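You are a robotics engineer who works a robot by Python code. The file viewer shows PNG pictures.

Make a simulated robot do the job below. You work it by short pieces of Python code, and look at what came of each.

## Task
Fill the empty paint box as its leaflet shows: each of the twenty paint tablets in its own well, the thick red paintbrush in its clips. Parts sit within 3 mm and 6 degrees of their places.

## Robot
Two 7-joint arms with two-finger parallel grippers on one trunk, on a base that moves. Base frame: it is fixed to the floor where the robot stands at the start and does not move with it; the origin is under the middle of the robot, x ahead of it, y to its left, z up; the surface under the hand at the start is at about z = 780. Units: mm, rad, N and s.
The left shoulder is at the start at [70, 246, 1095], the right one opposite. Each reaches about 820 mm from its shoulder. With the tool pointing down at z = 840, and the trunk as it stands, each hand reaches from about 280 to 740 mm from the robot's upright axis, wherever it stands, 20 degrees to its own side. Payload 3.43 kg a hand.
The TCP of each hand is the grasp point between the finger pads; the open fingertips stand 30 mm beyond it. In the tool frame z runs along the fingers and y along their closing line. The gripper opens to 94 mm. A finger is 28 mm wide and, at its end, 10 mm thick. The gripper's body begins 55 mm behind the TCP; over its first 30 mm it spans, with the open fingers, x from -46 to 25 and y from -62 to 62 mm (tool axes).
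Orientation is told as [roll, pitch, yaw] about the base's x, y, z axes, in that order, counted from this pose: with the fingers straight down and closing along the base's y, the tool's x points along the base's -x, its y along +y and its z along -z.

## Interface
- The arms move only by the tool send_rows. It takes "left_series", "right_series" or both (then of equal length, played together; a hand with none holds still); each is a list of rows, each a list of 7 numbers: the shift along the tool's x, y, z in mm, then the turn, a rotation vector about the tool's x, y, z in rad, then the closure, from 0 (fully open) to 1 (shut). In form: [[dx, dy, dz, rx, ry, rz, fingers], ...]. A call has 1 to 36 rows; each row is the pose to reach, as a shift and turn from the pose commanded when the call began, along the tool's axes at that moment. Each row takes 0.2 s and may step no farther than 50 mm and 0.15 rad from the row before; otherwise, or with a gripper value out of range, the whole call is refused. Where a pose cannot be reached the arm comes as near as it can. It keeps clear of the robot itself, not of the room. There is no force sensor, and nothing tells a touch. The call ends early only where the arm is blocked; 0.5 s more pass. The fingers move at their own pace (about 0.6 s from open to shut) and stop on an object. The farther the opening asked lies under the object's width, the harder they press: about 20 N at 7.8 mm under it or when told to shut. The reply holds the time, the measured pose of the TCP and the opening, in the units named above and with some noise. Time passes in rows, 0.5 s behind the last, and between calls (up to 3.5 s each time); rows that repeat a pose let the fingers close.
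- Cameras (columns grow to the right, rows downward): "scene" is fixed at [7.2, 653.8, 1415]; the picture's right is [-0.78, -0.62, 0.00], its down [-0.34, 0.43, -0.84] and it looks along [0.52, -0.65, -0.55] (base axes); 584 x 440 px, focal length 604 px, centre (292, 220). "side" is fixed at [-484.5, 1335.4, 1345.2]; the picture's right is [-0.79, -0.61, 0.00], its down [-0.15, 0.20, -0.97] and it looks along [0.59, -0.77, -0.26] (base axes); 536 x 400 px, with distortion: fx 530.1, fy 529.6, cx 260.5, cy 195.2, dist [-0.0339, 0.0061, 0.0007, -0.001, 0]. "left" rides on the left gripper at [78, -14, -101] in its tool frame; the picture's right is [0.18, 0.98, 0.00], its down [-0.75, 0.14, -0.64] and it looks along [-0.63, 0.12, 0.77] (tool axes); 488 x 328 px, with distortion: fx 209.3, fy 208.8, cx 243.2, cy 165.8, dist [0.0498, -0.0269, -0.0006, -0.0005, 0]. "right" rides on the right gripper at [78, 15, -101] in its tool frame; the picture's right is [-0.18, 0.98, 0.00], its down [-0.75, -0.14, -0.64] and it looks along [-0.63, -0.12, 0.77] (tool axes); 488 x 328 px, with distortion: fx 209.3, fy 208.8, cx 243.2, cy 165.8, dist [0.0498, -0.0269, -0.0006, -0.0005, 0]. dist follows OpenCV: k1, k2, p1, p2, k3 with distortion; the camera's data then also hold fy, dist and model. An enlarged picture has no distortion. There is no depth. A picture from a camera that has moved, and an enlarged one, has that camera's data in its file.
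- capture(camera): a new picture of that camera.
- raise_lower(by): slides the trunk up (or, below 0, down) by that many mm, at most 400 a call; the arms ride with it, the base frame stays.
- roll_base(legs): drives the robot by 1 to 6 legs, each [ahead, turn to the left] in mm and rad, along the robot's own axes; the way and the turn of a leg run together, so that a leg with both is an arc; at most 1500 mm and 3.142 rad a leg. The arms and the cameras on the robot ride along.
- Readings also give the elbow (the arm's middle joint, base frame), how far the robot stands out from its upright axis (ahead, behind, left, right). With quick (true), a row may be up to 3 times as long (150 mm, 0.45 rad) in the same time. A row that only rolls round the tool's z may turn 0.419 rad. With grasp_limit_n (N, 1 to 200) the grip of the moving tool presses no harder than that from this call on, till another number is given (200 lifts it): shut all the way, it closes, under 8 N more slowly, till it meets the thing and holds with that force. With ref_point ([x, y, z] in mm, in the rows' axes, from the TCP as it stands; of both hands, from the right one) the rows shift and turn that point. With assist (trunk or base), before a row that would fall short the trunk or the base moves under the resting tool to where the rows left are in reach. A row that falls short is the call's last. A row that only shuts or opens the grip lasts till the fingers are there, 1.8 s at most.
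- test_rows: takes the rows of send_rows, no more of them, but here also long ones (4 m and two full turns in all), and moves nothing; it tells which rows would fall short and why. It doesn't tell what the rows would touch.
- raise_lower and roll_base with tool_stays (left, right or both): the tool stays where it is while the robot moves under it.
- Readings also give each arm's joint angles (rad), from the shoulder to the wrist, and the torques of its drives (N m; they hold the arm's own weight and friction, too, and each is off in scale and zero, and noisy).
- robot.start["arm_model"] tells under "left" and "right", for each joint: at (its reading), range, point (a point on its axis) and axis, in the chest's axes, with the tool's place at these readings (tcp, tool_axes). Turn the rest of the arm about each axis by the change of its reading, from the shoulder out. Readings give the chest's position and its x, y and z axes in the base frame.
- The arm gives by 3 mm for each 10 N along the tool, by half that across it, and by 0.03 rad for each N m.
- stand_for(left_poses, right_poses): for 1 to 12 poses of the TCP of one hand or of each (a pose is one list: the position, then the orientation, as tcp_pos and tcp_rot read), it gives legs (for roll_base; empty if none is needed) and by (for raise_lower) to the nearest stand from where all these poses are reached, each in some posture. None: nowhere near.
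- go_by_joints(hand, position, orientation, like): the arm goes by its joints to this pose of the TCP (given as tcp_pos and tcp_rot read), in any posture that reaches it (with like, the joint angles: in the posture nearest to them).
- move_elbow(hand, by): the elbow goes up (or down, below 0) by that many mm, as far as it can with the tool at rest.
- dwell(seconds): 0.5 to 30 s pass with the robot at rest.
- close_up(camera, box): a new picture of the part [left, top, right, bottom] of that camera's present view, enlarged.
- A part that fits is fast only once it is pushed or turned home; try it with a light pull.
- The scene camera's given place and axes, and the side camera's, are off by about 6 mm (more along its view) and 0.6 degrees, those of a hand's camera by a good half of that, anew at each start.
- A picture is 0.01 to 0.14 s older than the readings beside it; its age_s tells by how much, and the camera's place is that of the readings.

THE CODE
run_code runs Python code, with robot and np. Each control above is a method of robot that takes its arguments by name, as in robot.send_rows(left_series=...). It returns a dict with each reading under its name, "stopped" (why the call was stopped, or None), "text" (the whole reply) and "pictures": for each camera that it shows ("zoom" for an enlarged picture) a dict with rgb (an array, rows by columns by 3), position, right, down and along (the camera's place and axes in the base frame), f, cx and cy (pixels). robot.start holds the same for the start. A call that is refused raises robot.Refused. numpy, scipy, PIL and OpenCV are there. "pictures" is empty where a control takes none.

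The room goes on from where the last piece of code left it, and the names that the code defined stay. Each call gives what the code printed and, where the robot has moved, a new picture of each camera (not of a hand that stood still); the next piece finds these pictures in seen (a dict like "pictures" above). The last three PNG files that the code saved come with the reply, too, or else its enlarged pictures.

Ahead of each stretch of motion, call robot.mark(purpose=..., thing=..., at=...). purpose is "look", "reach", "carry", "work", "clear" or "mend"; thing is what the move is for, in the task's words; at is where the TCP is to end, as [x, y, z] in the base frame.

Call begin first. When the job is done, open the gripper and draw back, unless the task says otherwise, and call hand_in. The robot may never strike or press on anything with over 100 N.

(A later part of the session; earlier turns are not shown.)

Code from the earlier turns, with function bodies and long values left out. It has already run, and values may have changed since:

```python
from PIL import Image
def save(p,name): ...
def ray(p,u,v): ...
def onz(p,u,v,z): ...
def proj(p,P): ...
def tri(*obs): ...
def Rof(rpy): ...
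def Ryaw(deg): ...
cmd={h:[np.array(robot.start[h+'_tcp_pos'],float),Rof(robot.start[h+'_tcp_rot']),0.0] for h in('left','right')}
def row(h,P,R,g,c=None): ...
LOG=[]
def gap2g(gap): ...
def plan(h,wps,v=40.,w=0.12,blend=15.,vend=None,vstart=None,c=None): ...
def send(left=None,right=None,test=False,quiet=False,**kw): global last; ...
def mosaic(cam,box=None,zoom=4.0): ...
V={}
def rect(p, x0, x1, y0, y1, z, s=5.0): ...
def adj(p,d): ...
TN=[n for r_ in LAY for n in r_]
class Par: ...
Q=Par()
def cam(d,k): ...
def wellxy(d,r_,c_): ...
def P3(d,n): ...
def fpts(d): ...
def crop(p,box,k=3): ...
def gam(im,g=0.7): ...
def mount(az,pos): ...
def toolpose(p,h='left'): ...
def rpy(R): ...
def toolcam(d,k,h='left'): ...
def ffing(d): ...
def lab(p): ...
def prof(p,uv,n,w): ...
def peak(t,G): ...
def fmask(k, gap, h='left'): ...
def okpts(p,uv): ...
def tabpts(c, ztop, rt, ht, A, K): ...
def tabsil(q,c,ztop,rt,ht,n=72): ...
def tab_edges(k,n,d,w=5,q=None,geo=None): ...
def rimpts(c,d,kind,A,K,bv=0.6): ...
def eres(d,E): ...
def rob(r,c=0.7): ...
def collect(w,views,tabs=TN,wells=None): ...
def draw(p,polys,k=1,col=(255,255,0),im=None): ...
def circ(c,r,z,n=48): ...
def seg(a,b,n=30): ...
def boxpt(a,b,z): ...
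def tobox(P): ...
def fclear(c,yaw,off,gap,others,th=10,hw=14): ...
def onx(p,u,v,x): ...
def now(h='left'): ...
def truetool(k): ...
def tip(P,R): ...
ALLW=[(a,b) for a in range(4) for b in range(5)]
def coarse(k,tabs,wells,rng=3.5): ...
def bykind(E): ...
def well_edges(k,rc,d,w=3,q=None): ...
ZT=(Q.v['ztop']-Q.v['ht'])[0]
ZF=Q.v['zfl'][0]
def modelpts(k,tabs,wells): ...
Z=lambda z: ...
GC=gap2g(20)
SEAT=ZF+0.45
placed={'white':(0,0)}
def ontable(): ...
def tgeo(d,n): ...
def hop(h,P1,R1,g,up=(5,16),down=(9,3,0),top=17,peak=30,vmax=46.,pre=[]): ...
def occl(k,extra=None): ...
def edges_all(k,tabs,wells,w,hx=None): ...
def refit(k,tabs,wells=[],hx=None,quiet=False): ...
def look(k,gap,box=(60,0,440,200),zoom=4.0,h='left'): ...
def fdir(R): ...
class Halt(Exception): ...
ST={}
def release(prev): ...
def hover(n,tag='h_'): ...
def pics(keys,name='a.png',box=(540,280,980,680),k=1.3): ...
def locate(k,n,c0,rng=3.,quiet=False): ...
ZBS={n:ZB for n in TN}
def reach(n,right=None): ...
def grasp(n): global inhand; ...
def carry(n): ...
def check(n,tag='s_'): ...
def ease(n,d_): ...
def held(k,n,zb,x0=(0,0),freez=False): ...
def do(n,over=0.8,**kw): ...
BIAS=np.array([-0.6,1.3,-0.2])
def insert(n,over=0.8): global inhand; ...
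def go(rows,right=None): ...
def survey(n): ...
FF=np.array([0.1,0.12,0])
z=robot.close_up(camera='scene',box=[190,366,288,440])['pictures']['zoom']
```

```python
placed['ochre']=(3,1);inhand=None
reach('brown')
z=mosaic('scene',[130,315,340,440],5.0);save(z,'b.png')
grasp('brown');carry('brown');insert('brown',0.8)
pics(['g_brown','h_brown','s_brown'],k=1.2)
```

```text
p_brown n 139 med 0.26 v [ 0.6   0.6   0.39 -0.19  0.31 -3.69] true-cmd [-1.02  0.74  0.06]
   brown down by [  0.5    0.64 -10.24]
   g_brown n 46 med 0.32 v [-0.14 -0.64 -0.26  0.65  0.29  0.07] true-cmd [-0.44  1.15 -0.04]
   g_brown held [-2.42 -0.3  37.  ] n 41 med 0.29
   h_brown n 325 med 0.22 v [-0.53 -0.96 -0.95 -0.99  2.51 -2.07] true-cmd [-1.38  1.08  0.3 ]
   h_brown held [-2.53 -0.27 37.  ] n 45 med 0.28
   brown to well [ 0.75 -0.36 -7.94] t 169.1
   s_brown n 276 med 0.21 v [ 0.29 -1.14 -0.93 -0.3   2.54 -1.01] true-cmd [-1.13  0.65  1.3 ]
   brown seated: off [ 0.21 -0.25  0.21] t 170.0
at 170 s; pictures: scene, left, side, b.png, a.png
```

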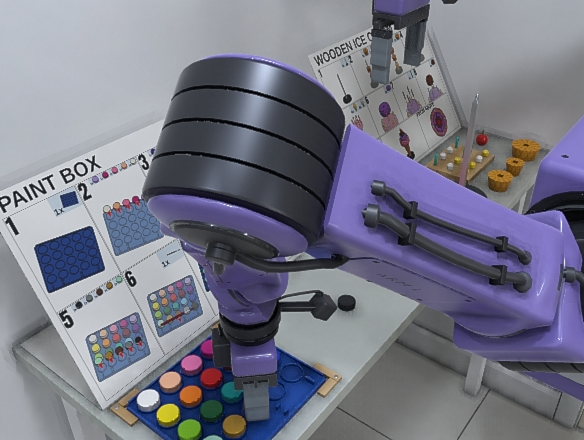

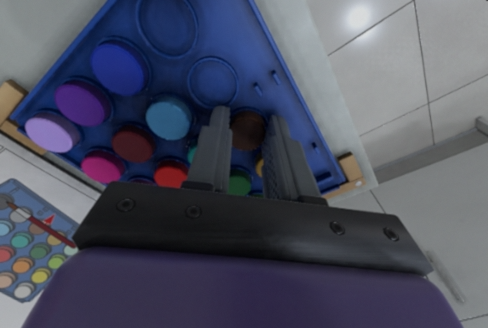

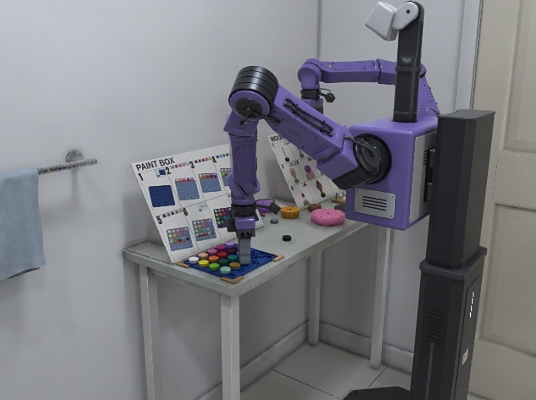

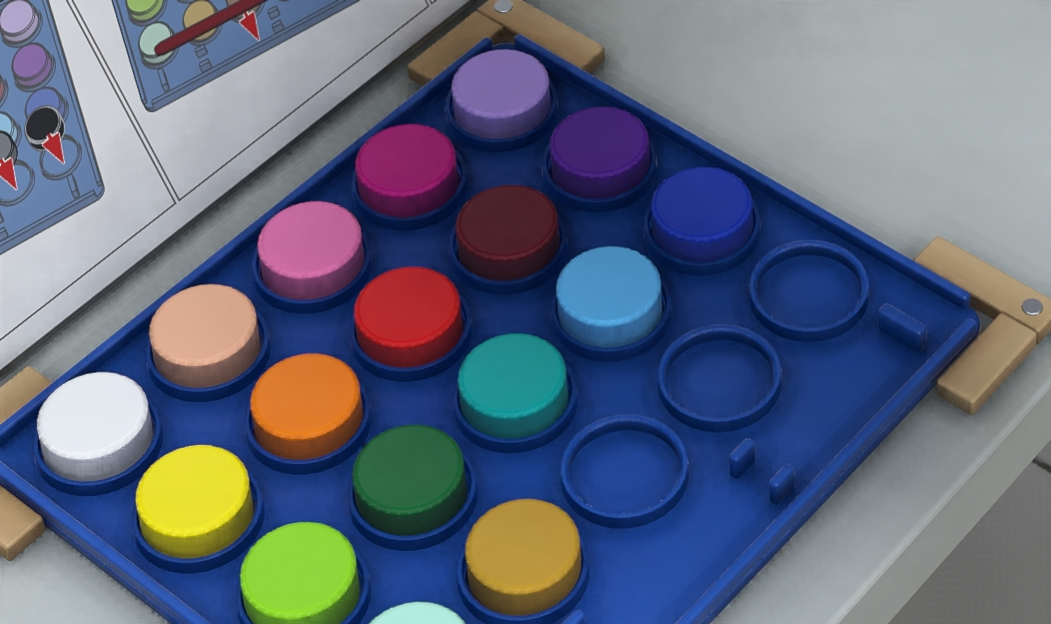

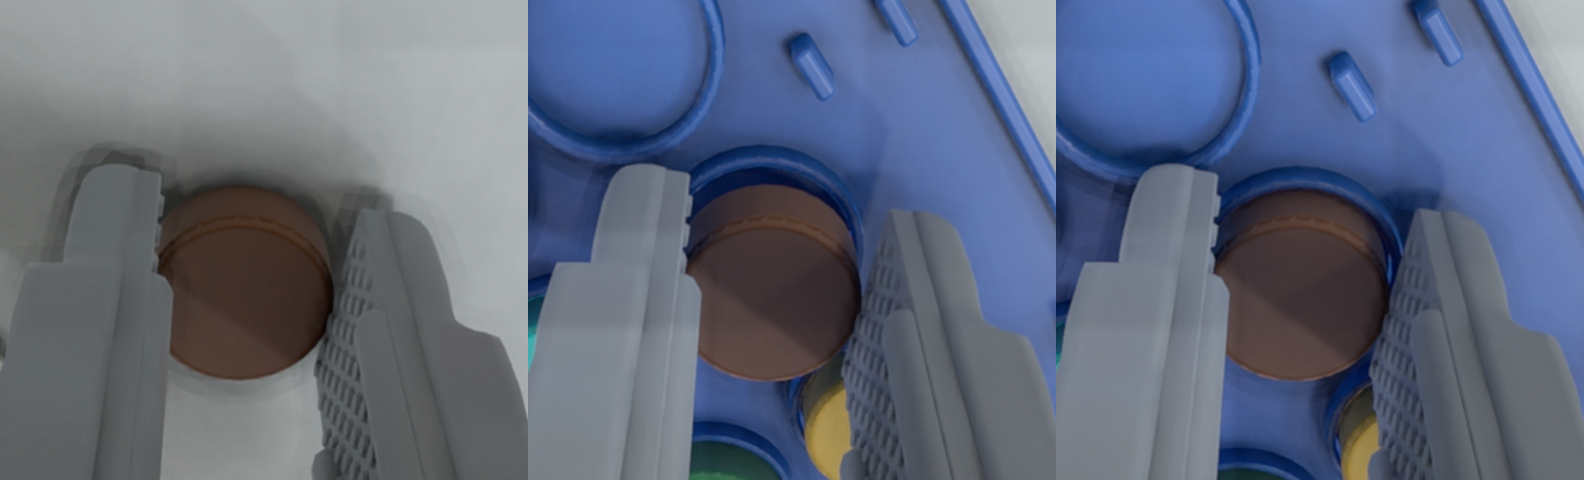

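```python
d=Q.v;cS,cR0,cC,cD=cam(d,'scene0'),cam(d,'right0'),cam(d,'C'),cam(d,'D')
wf,e=tri((cS,1258,88),(cR0,92,337));print('waffle top',wf,e,onz(cR0,175,332,wf[2]),onz(cR0,92,247,wf[2]))
print('purple',onz(cR0,148,568,808),onz(cR0,226,552,800))
print('brush',onz(cR0,301,391,797),onz(cR0,333,640,797),onz(cR0,324,580,797))
print('wall foot',onz(cR0,417,613,780.6),onz(cR0,200,655,780.6),onz(cR0,417,272,780.6),onz(cC,190,700,780.6))
a=crop(cR0,[230,350,470,680],4);Image.fromarray(gam(a['rgb'])).save('a.png')
```

```text
waffle top [ 514.54 -162.03  807.39] [0.2, 0.2] [ 519.33 -125.7   807.39] [ 479.47 -153.03  807.39]
purple [ 636.37 -162.21  808.  ] [ 639.19 -120.46  800.  ]
brush [560.18 -73.01 797.  ] [711.81 -67.94 797.  ] [668.85 -70.07 797.  ]
wall foot [713.86 -16.18 780.6 ] [ 721.63 -147.91  780.6 ] [522.11 -15.66 780.6 ] [719.23 -15.34 780.6 ]
at 170 s; pictures: a.png
```

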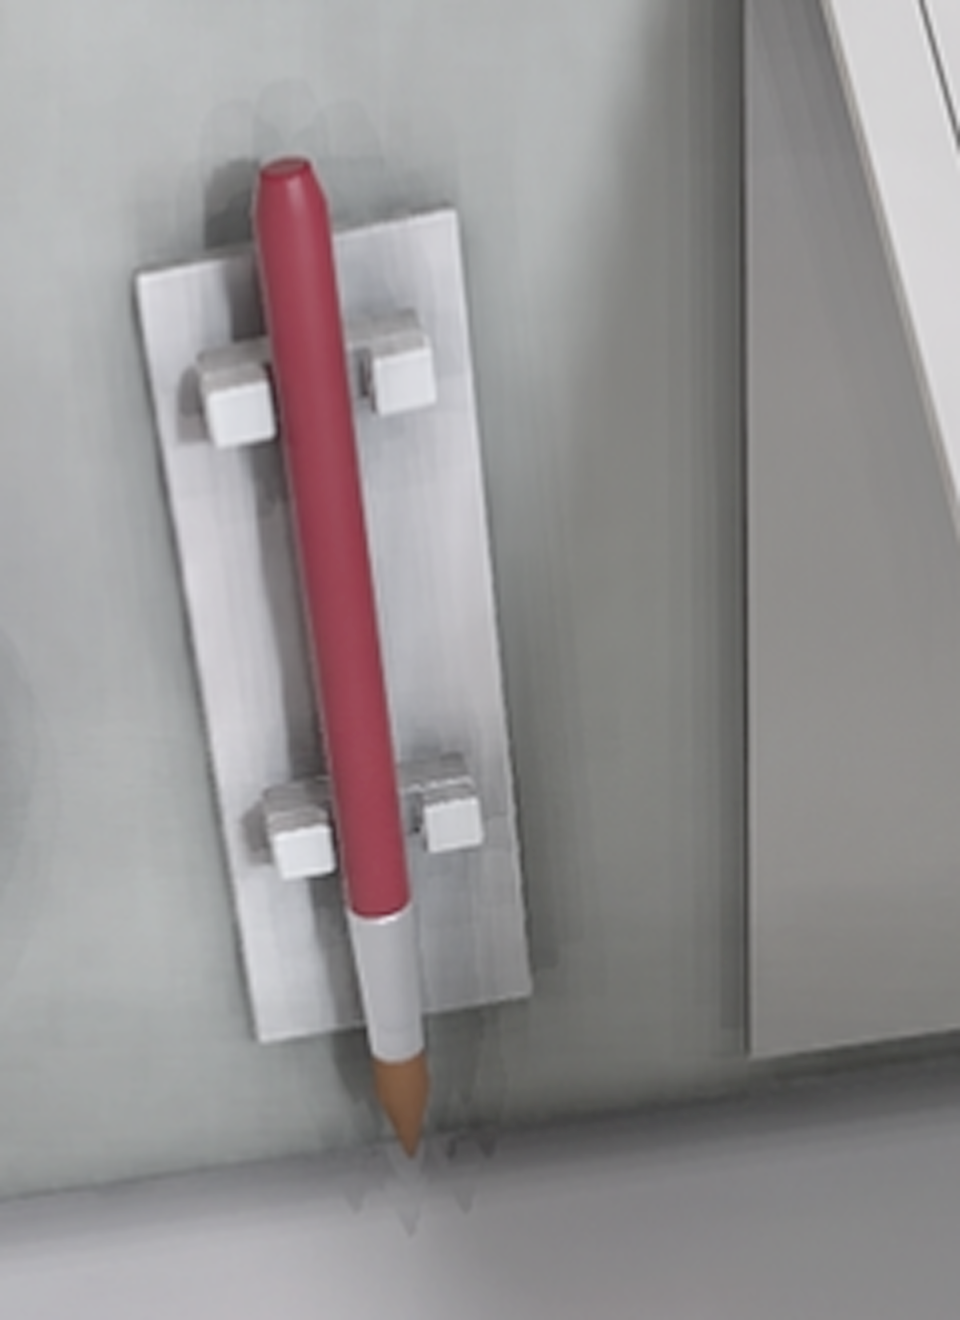

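```python
reach('grey')
look('Bg',36,box=(0,0,488,240));Q.add('vBg',Q.v['vp_grey'],[0.9]*3+[2.5]*3);save(V['Bg'],'b.png')
grasp('grey');carry('grey');insert('grey',0.2)
pics(['g_grey','h_grey','s_grey'],k=1.2)
```

```text
p_grey n 67 med 0.46 v [ 0.93  0.01 -0.17 -0.23  1.35  0.38] true-cmd [-0.58  1.32  0.58]
Traceback (most recent call last):
  File "code58", line 2, in <module>
    reach('grey')
    ~~~~~^^^^^^^^
  File "code44", line 18, in reach
    go(rows,right);survey(n)
                   ~~~~~~^^^
  File "code53", line 5, in survey
    if np.abs(dev).max()>2.6 or V[k]['med']>0.45: raise Halt('hand not where expected %s'%dev)
                                                  ^^^^^^^^^^^^^^^^^^^^^^^^^^^^^^^^^^^^^^^^^^^^
Halt: hand not where expected [0.02 0.02 0.78]
at 174 s; pictures: scene, left, side, 1334_zoom.png, 1335_zoom.png, 1336_zoom.png
```

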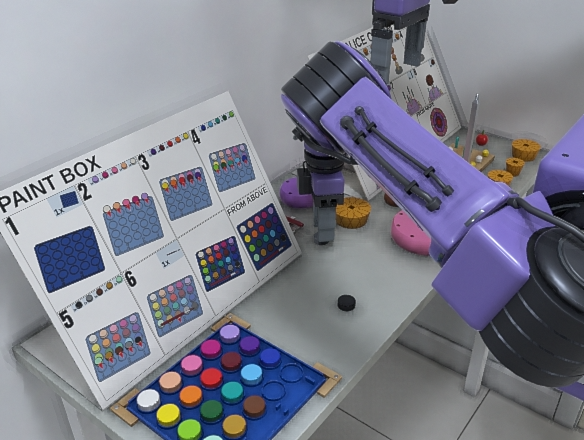

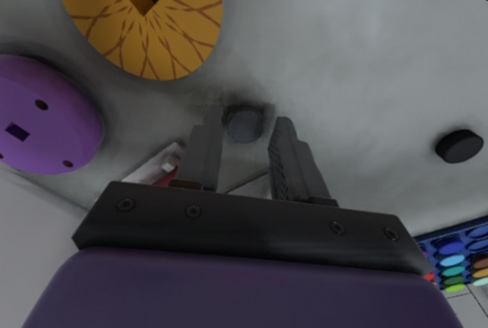

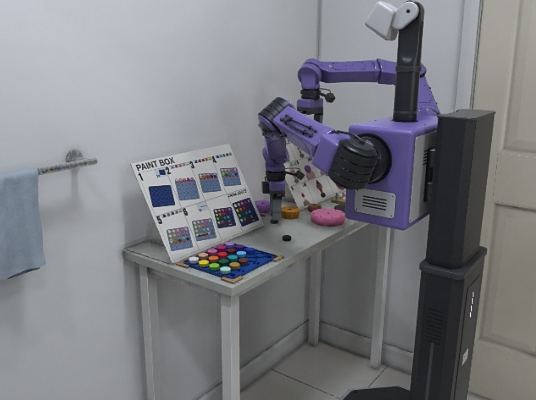

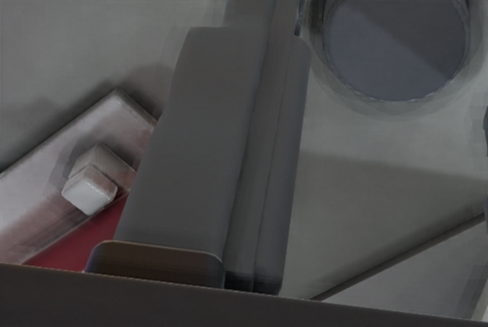

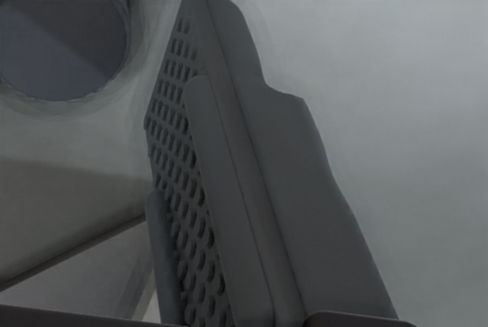

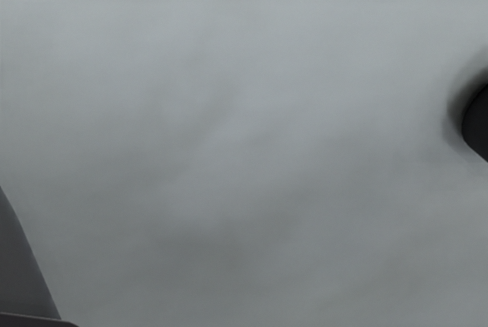

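```python
k='p_grey';q=crop(cam(Q.v,k),[580,330,920,620],3.5)
A_,K_,uv,nn=tabsil(q,*tgeo(Q.v,'grey'))
im=(255*np.clip(q['rgb']/130.,0,1)).astype(np.uint8)
Image.fromarray(draw(q,[tabpts(*tgeo(Q.v,'grey'),A_,K_)[::2]],im=im)).save('a.png')
P,R=truetool(k);print(R.T@(np.r_[Q.v['grey'],ZT]-P),V[k]['P']-cmd['left'][0],np.array(last['left_tcp_pos'])-cmd['left'][0])
```

```text
[-3.66 -0.2  47.76] [0.37 0.76 0.41] [-1.6   0.41 -0.14]
at 174 s; pictures: a.png
```

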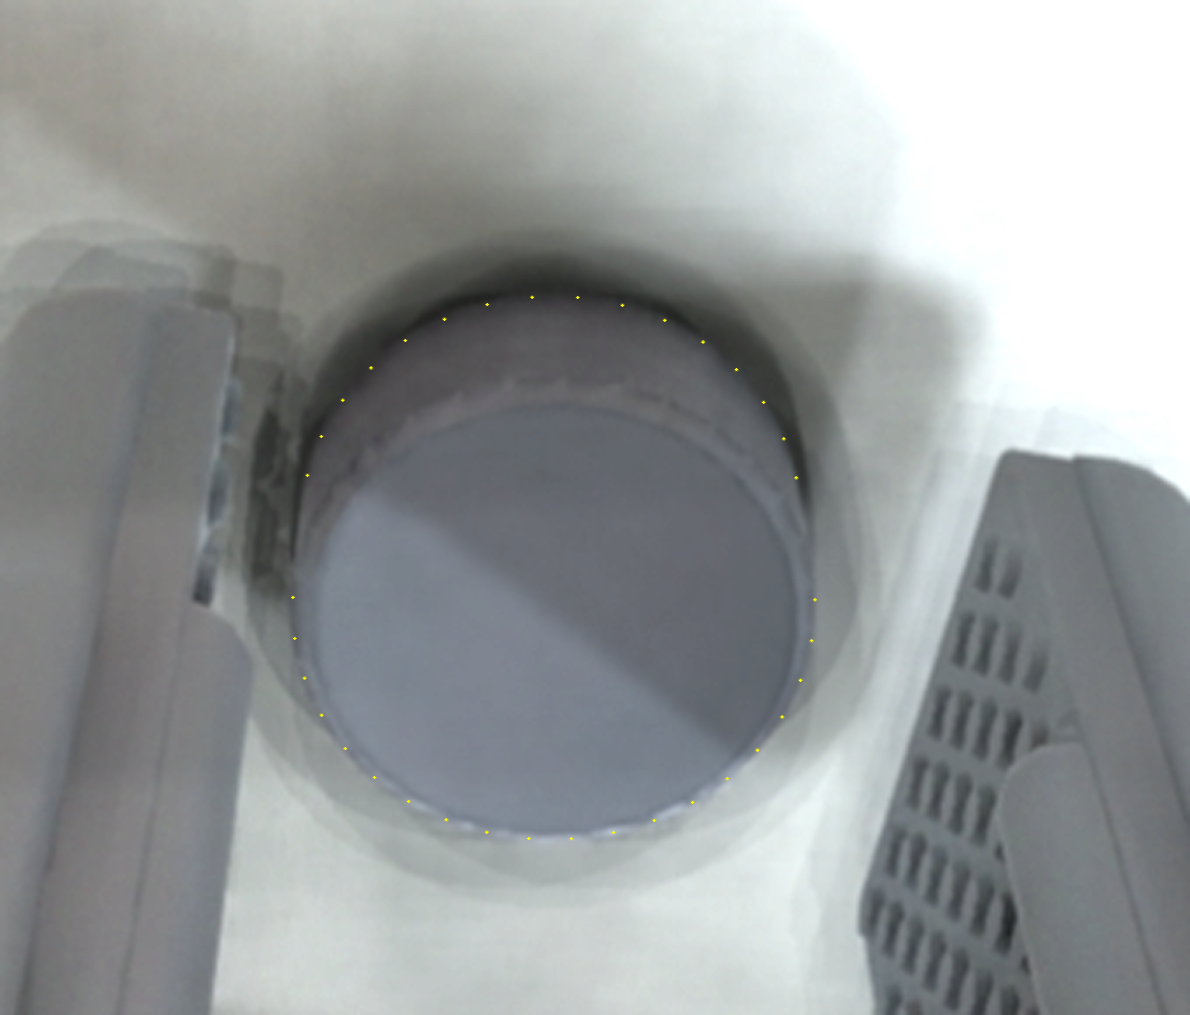

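```python
ST['grey']=dict(P=P,R=R);ZBS['grey']=36.8;ZBS['black']=36.8
robot.mark(purpose='reach',thing='grey paint tablet',at=np.r_[P[:2],ZT+36.8].round(1).tolist())
grasp('grey');carry('grey');insert('grey',0.3)
pics(['g_grey','h_grey','s_grey'],k=1.2)
reach('black');grasp('black');carry('black')
q=cam(Q.v,'h_black');W=wellxy(Q.v,3,4)
Image.fromarray(draw(q,[circ(W,16.4,ZF),circ(wellxy(Q.v,2,4),13,SEAT+11.15),circ(wellxy(Q.v,1,4),13,SEAT+11.15),circ(wellxy(Q.v,0,4),13,SEAT+11.15)],im=gam(q['rgb']))).save('b.png')
```

```text
grey down by [  0.19  -0.03 -10.97]
code24:25: RuntimeWarning: Mean of empty slice.
  return np.where(T>0,np.tanh(np.linalg.norm(g*[0.4,1,1],axis=1)/2),np.tanh(g[:,0]/1.0)).mean()
numpy/_core/_methods.py:144: RuntimeWarning: invalid value encountered in scalar divide
  ret = ret.dtype.type(ret / rcount)
   g_grey held [-3.92 -0.26 36.8 ] n 45 med 0.5
   h_grey n 198 med 0.26 v [-0.4  -0.92 -0.7   1.76  2.65 -2.52] true-cmd [-0.48  1.12  0.06]
   h_grey held [-3.89 -0.26 36.8 ] n 40 med 0.51
   grey to well [ 0.06 -0.25 -7.69] t 178.6
   s_grey n 163 med 0.21 v [-0.4  -0.74 -0.82  2.22  2.38 -1.93] true-cmd [-0.46  1.14  0.35]
   grey seated: off [ 0.13  0.2  -0.  ] t 179.5
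   p_black n 63 med 0.1 v [-0.3   0.32  0.52 -0.44 -0.4  -0.09] true-cmd [-0.49  1.94 -0.77]
   black down by [-0.13 -0.66 -9.43]
   g_black held [-3.41 -0.3  36.8 ] n 28 med 0.45
   h_black n 39 med 0.39 v [ 1.69 -2.32 -0.86  2.65  2.23  1.9 ] true-cmd [-4.13  0.05 -1.71]
   h_black held [-3.66 -0.3  36.8 ] n 45 med 0.55
   black to well [ 3.41  0.63 -5.92] t 186.6
at 187 s; pictures: scene, left, side, a.png, b.png
```

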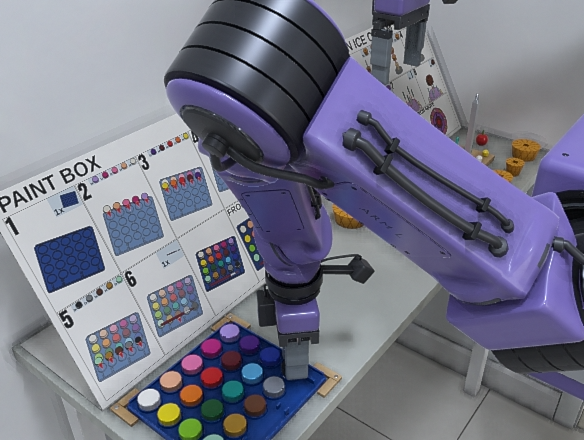

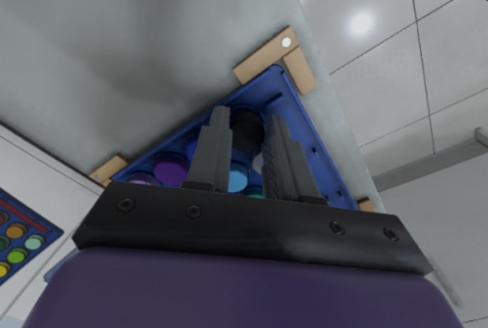

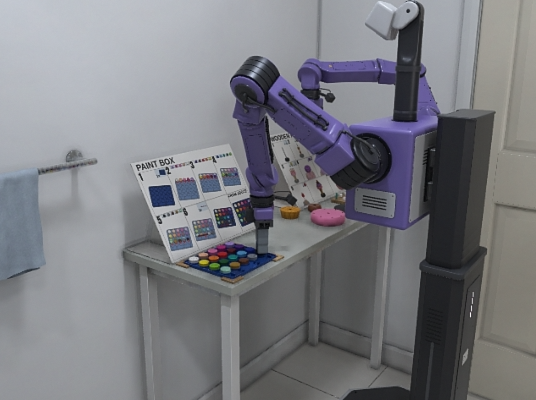

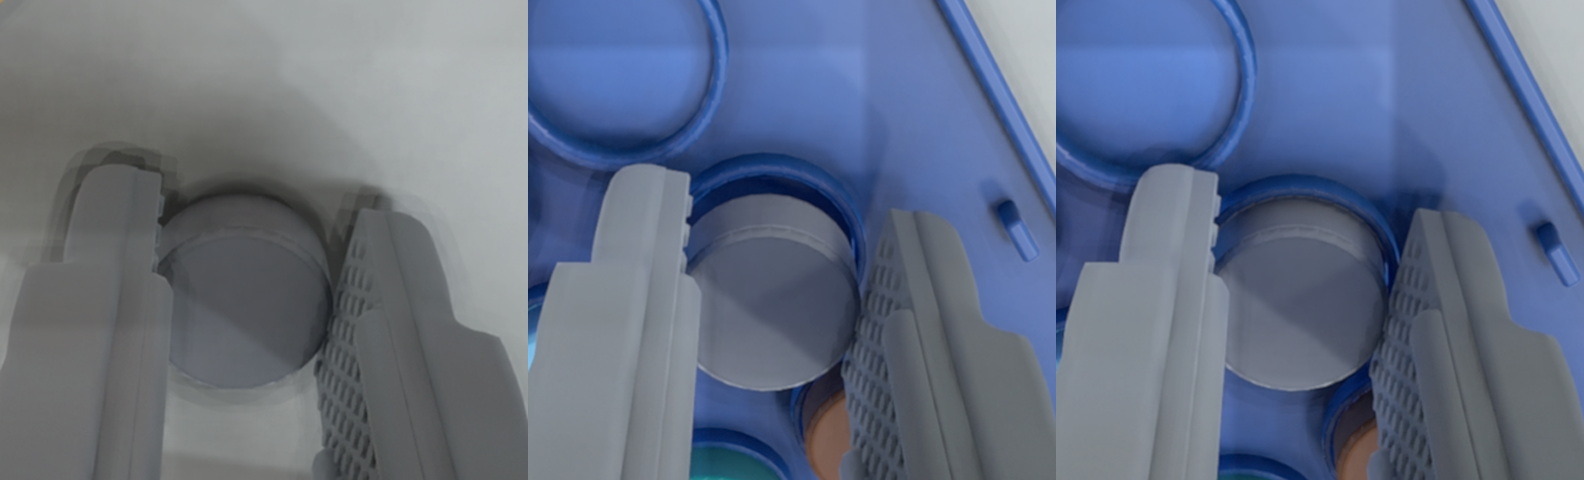

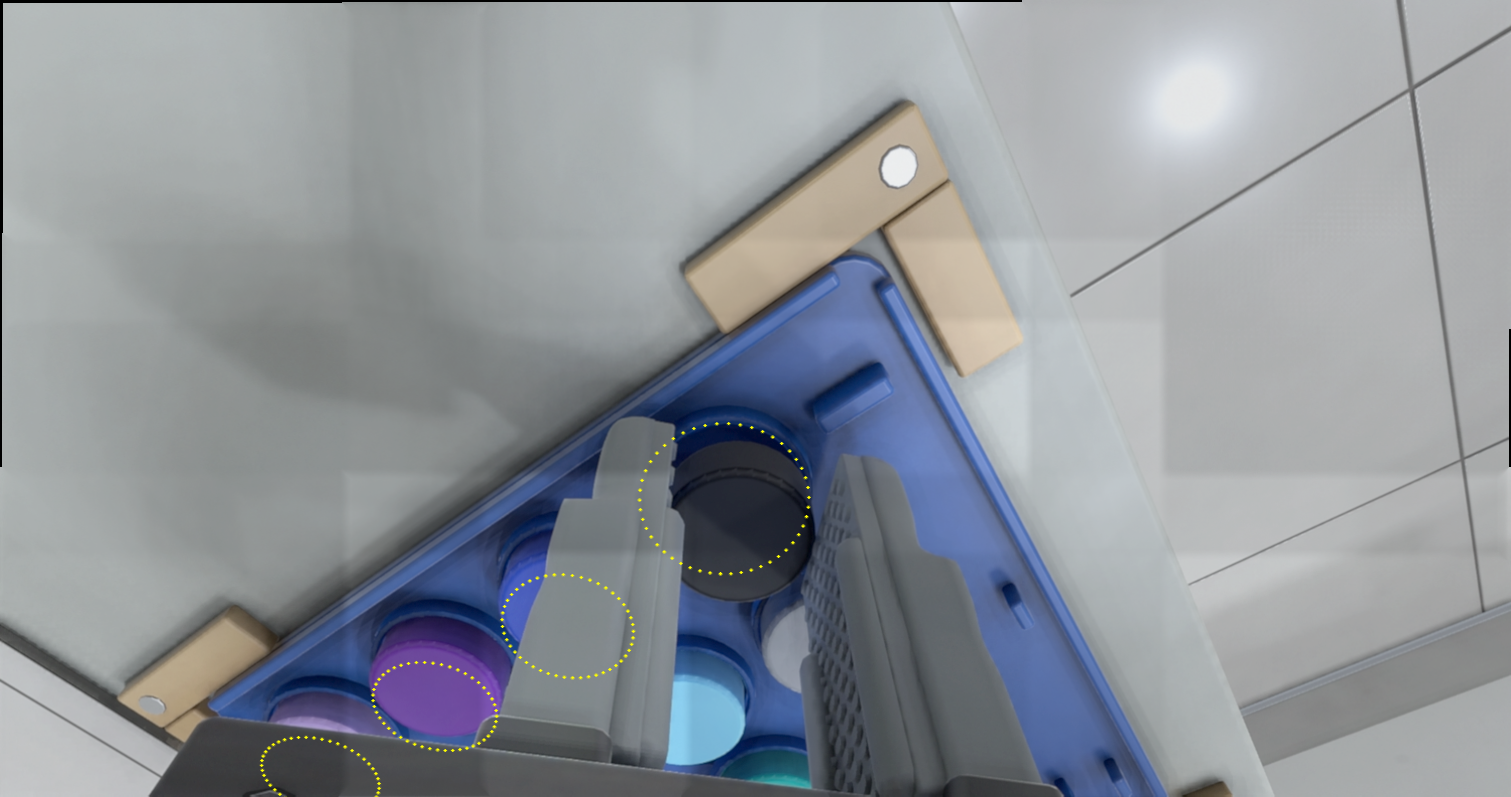

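```python
def modelpts(k,tabs,wells):
    d=Q.v;q=cam(d,k);p=V[k];Xs=[];Ns=[];Ts=[]
    A=np.arange(48)*2*np.pi/48;e=np.c_[np.cos(A),np.sin(A)]
    for rc in wells:
        c=wellxy(d,*rc)
        if (np.r_[c,786]-q['position'])@q['along']<30: continue
        for kind,rk,zk,side,sg in(('ob','ro','zfl',-1,1),('ib','ri','zfl',1,-1)):
            if kind=='ib' and rc in placed.values(): continue
            X=np.c_[c+d[rk]*e,np.full(48,d[zk][0])];P=X-q['position'];K=np.arctan2((e*P[:,:2]).sum(1),-P[:,2])
            uv=proj(q,X);tg=proj(q,X+0.1*np.c_[-e[:,1],e[:,0],np.zeros(48)])-uv;nn=np.c_[tg[:,1],-tg[:,0]];nn/=np.linalg.norm(nn,axis=1)[:,None]
            nn*=np.sign(((proj(q,X+0.1*np.c_[e,np.zeros(48)])-uv)*nn).sum(1))[:,None]
            ok=okpts(p,uv)&(K*side>0.06);Xs.append(X[ok]);Ns.append(nn[ok]*sg);Ts.append(np.zeros(ok.sum()))
    m0=p['mask'];p['mask']=p.get('m0',m0)
    for n in list(tabs)+(list(placed) if wells else []):
        geo=tgeo(d,n)
        if (np.r_[geo[0],geo[1]]-q['position'])@q['along']<30: continue
        A_,K,uv,nn=tabsil(q,*geo,n=36);ok=okpts(p,uv)&((K>0.05)|(n not in placed));Xs.append(tabpts(*geo,A_,K)[ok]);Ns.append(nn[ok]);Ts.append(np.ones(ok.sum()))
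    p['mask']=m0
    return np.vstack(Xs),np.vstack(Ns),np.concatenate(Ts)
def ovl(k,box=(250,330,1100,790),z=2):
    q=crop(cam(Q.v,k),list(box),z)
    Image.fromarray(draw(q,[circ(wellxy(Q.v,*rc),16.4,ZF) for rc in[(3,4),(2,4),(1,4),(0,4),(2,3),(3,3),(2,2)]]+[circ(wellxy(Q.v,*rc),13,SEAT+11.15) for rc in[(2,4),(1,4),(2,3),(3,3)]],im=gam(q['rgb'],0.6))).save('a.png')
k='h_black';V[k]['m0']=V[k]['mask'].copy();s=ST['black']
P,R=refit(k,list(placed),ALLW,hx=s['h']);x,B,e=held(k,'black',s['h'][2],s['h'][:2]);print(np.r_[W,SEAT]-B)
ovl(k)
```

```text
h_black n 39 med 0.39 v [ 1.69 -2.32 -0.86  2.65  2.23  1.9 ] true-cmd [-4.13  0.05 -1.71]
   h_black held [-3.66 -0.3  36.8 ] n 45 med 0.55
[ 3.41  0.63 -5.92]
at 187 s; pictures: a.png
```

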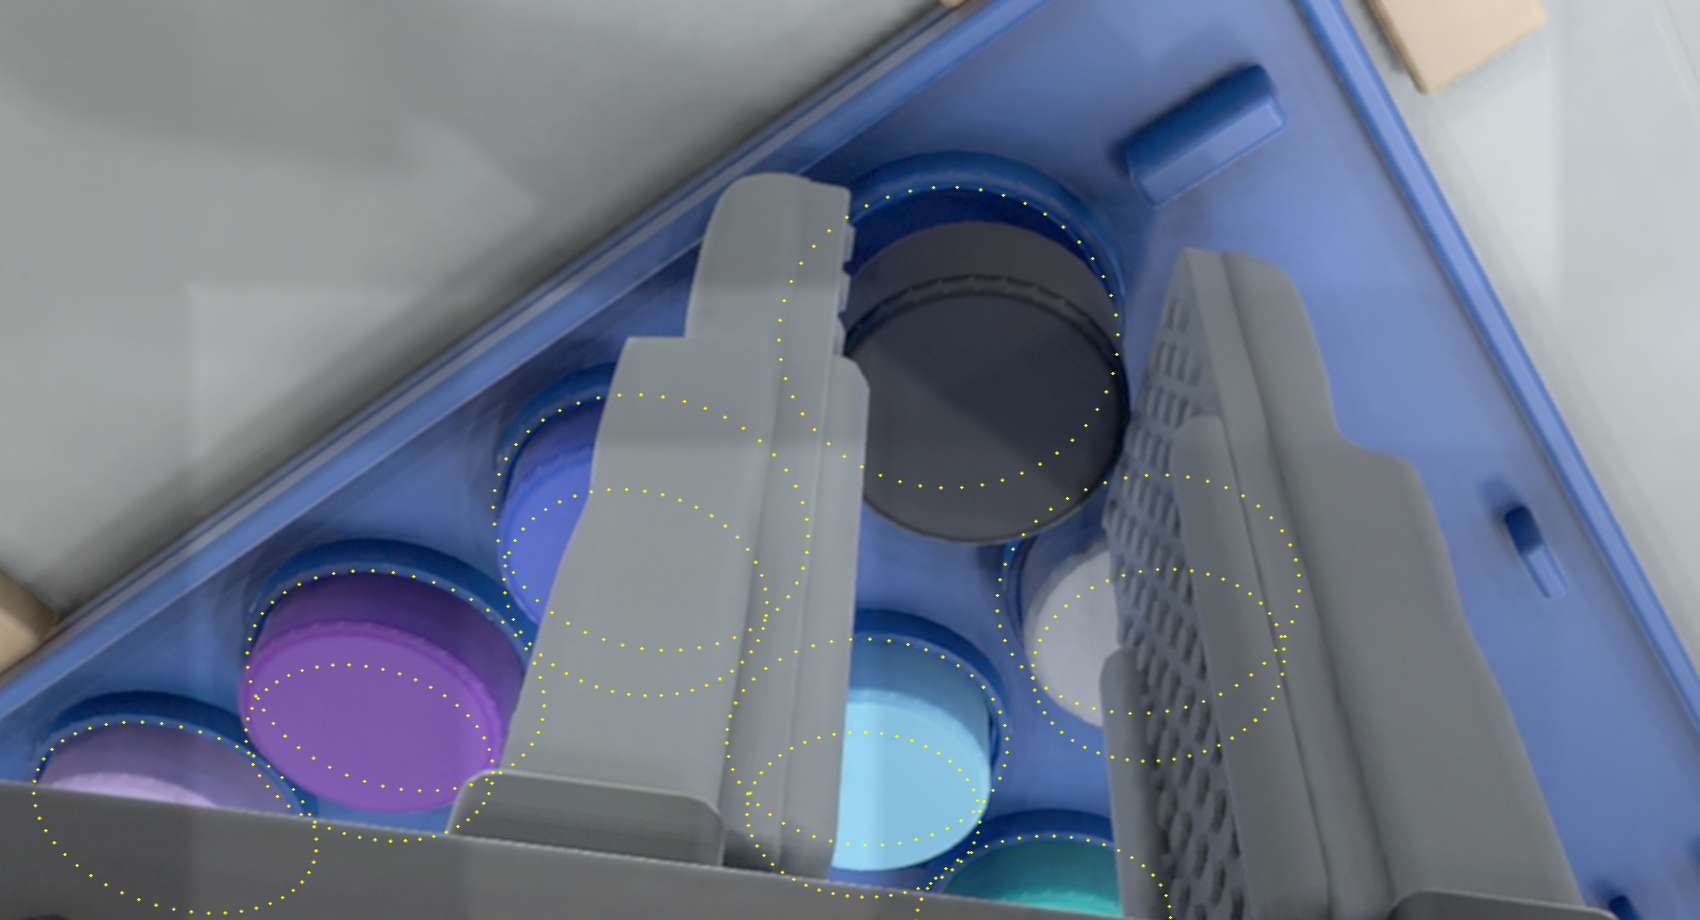

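```python
def finefit(k,tabs,wells,hx=None,ws=(4,3,3,2.5)):
    key='v'+k
    for w in ws:
        E=edges_all(k,tabs,wells,w,hx);X=np.vstack([e['X'] for e in E]);x=np.vstack([e['x'] for e in E]);nn=np.vstack([e['nn'] for e in E]);wt=np.concatenate([np.full(len(e['A']),max(e['w'],0.6)) for e in E])
        f=lambda d:((proj(cam(d,k),X)-x)*nn).sum(1)
        Q.solve(lambda d:rob(f(d)*wt,0.7),keys=[key],nfev=20)
    P,R=truetool(k);V[k]['med']=float(np.median(np.abs(f(Q.v)*wt)))
    print('  ',k,'n',len(X),'med',round(V[k]['med'],2),'v',Q.v[key],'true-cmd',P-V[k]['cmd'][0],[(e['n'],len(e['A'])) for e in E]);return P,R
Q.add('v'+k,np.zeros(6),[0.9]*3+[2.5]*3)
cl={(3,4):[(950,152),(1070,198)],(1,4):[(372,539),(290,560)],(0,4):[(140,691)],(2,3):[(872,610),(960,634)],(2,4):[(560,378)]}
def f0(d):
    q=crop_geo(cam(d,k));out=[]
    for rc,us in cl.items():
        uv=proj(q,circ(wellxy(d,*rc),16.4,ZF,720))
        for u in us:
            j=np.argmin(np.linalg.norm(uv-u,axis=1));t=uv[(j+1)%720]-uv[j-1];t/=np.linalg.norm(t);out.append((uv[j]-u)@[t[1],-t[0]]/1.5)
    return np.array(out)
def crop_geo(p,x0=250,y0=330,kk=2):
    q=dict(p);q['f']=p['f']*kk;q['cx']=(p['cx']-x0+0.5)*kk-0.5;q['cy']=(p['cy']-y0+0.5)*kk-0.5;return q
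Q.solve(f0,keys=['v'+k],nfev=40);print(f0(Q.v),Q.v['v'+k])
P,R=finefit(k,list(placed),ALLW,hx=s['h']);x,B,e=held(k,'black',s['h'][2],s['h'][:2]);print(np.r_[W,SEAT]-B)
ovl(k)
```

```text
[ 0.1  -1.02  0.06 -0.3   0.29 -0.61  1.09  0.48] [ 1.59  0.29 -1.07 -0.86  1.23  0.18]
   h_black n 44 med 0.17 v [ 1.29  0.33 -0.37 -1.    2.   -1.68] true-cmd [-2.22  2.03 -0.11] [('grey', 8), ((1, 4), 12), ((2, 3), 13), ((3, 4), 11)]
   h_black held [-3.64 -0.3  36.8 ] n 44 med 0.5
[ 1.38 -1.4  -7.53]
at 187 s; pictures: a.png
```

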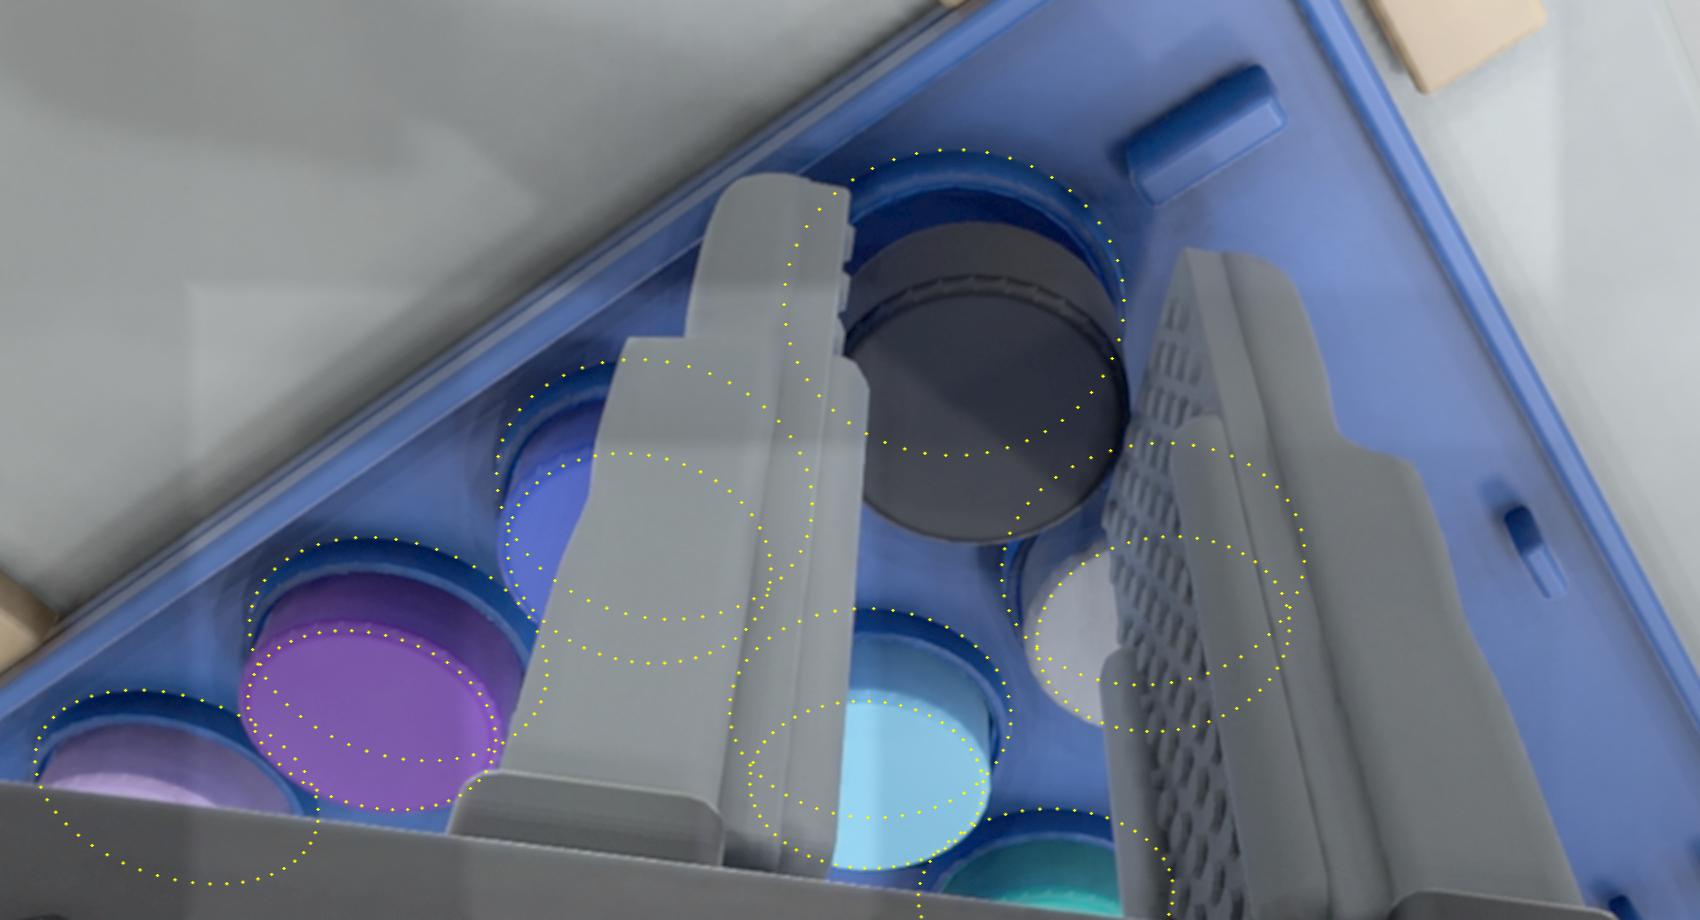

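```python
s['h2']=x;dl=(np.r_[W,SEAT]-B)*[0.9,0.9,1]+FF;P0,Ra,_=cmd['left'];z=dl[2];bias=P-P0
robot.mark(purpose='carry',thing='black paint tablet',at=(P+dl).round(1).tolist())
go([(P0+dl*[1,1,0]+Z(z+6.3),Ra,GC),(P0+dl*[1,1,0]+Z(z+3.6),Ra,GC),(P0+dl*[1,1,0]+Z(z-0.4),Ra,GC)])
k='s_black';look(k,last['left_finger_gap']);Q.add('v'+k,np.zeros(6),[0.9]*3+[2.5]*3)
q=cam(Q.v,k);Q.v['v'+k][:3]=np.c_[q['right'],q['down'],q['along']].T@(cmd['left'][0]+bias+Z(0.4)-V[k]['P'])
P,R=finefit(k,list(placed),ALLW,hx=s['h2'],ws=(6,5,4,3,2.5));print(P+R@s['h2']-np.r_[W,SEAT]);ovl(k)
```

```text
s_black n 36 med 0.18 v [ 1.79 -0.39  0.08  0.4   2.09  0.73] true-cmd [-2.21  1.56  3.48] [('grey', 6), ((1, 4), 10), ((2, 3), 14), ((3, 4), 6)]
[ 0.   -0.13  3.2 ]
at 187 s; pictures: scene, left, side, a.png
```

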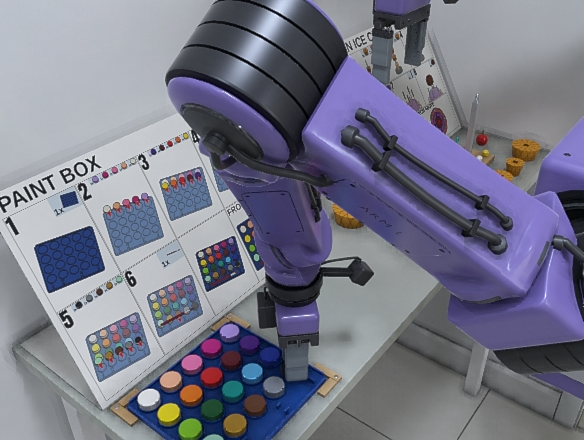

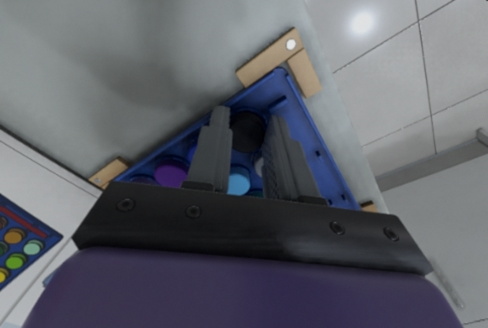

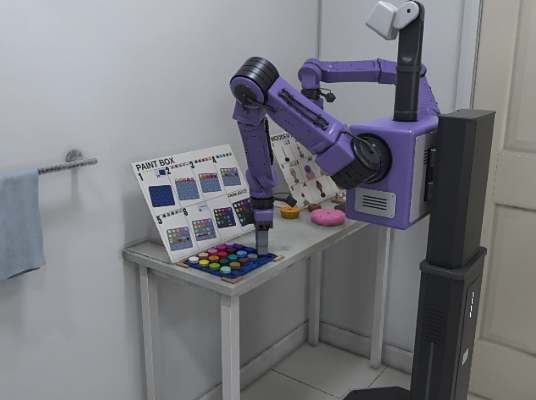

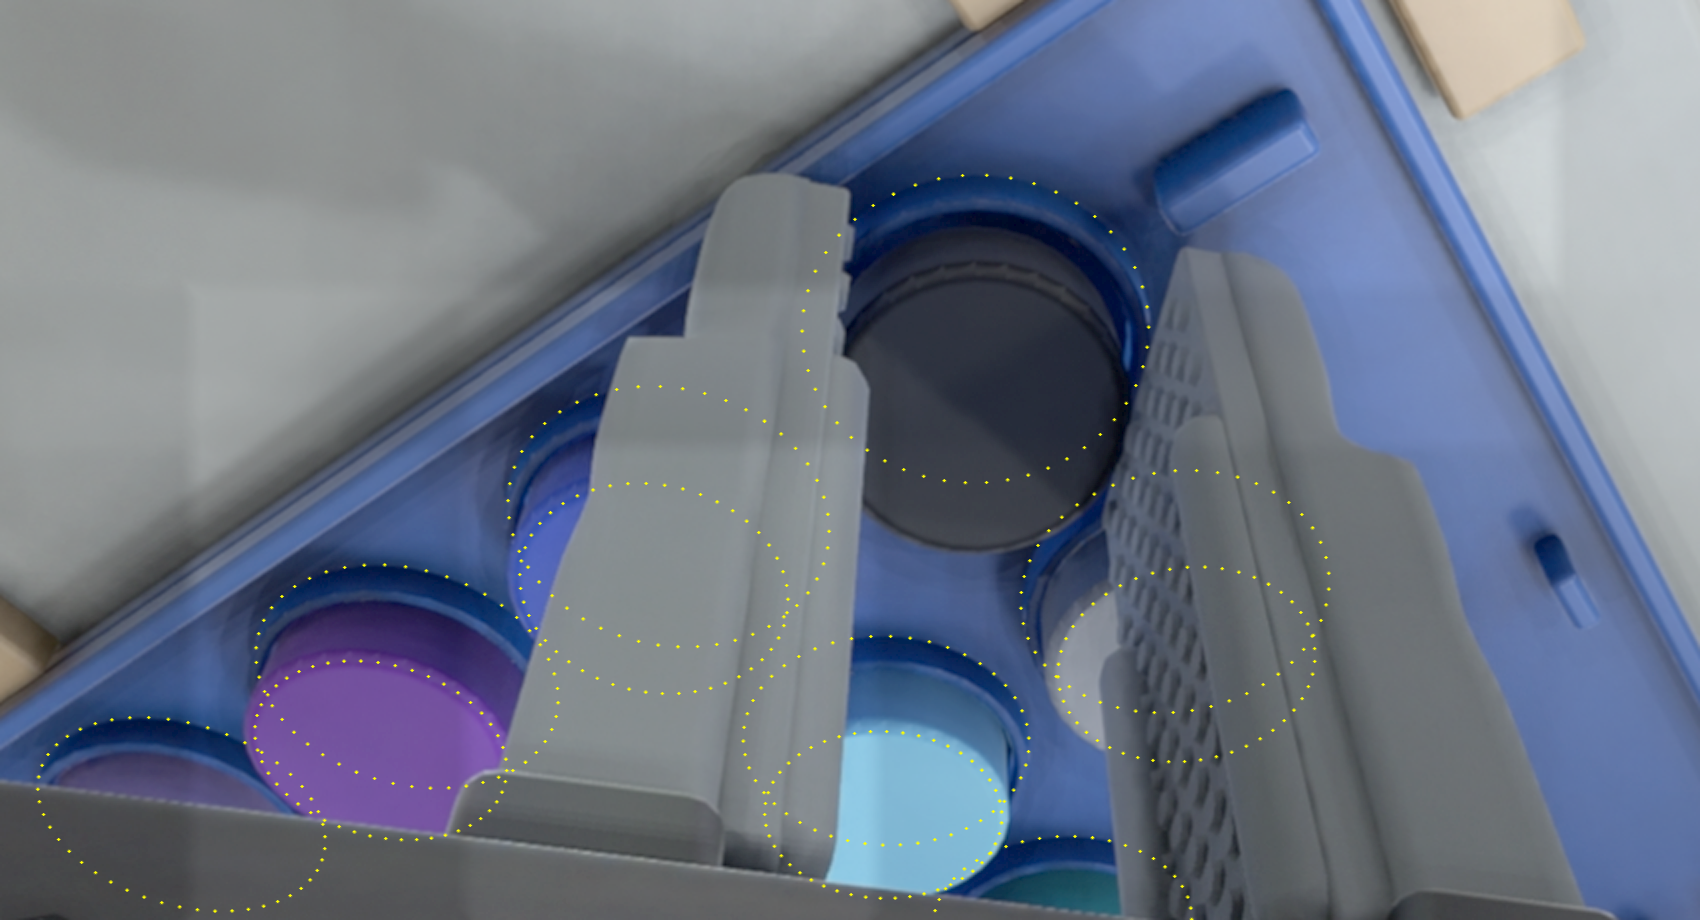

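```python
P0,Ra,_=cmd['left'];bk=Ra[:,0]*1.5
robot.mark(purpose='mend',thing='black paint tablet',at=(P+bk-Z(3)).round(1).tolist())
go([(P0+bk*0.6+Z(2.6),Ra,GC),(P0+bk+Z(1.6),Ra,GC),(P0+bk*0.7+Z(0.2),Ra,GC)])
def refit_seed(k,guess):
    look(k,last['left_finger_gap']);best=None
    for dz in(0,1.5,3):
        Q.add('v'+k,np.zeros(6),[0.9]*3+[2.5]*3)
        q=cam(Q.v,k);Q.v['v'+k][:3]=np.c_[q['right'],q['down'],q['along']].T@(guess+Z(dz)-V[k]['P'])
        try: P,R=finefit(k,list(placed),ALLW,hx=s['h2'],ws=(6,5,4,3,2.5))
        except ValueError: continue
        if best is None or V[k]['med']<best[0]: best=(V[k]['med'],Q.v['v'+k].copy())
    Q.v['v'+k]=best[1];return truetool(k)
P,R=refit_seed('t_black',cmd['left'][0]+bias);print(P+R@s['h2']-np.r_[W,SEAT],last['left_joint torques'],LOG[-2][0]['left_joint torques'],LOG[-3][0]['left_joint torques']);ovl('t_black')
z=robot.close_up(camera='scene',box=[245,335,343,409])['pictures']['zoom'];save(crop(z,[0,0,584,440],2),'b.png')
```

```text
t_black n 41 med 0.39 v [ 1.93 -2.94  0.91  5.38  2.45  4.8 ] true-cmd [-2.91  0.7   0.54] [((1, 4), 15), ((2, 3), 8), ((3, 3), 4), ((3, 4), 14)]
   t_black n 38 med 0.21 v [ 1.79 -0.42  0.28  0.56  2.22  0.86] true-cmd [-1.62  2.24  3.01] [('grey', 7), ((1, 4), 10), ((2, 3), 15), ((3, 4), 6)]
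   t_black n 36 med 0.13 v [ 1.8  -0.42  0.23  0.57  2.15  0.86] true-cmd [-1.64  2.21  3.05] [('grey', 6), ((1, 4), 10), ((2, 3), 15), ((3, 4), 5)]
[-0.15 -0.23  2.97] [8.45, -3.11, 2.68, -1.67, -0.31, 0.36, 0.01] [8.94, -2.92, 3.24, -2.07, -0.27, 0.35, -0.04] [10.67, -3.01, 3.53, -1.5, -0.25, 0.08, 0.03]
at 188 s; pictures: scene, side, a.png, b.png
```

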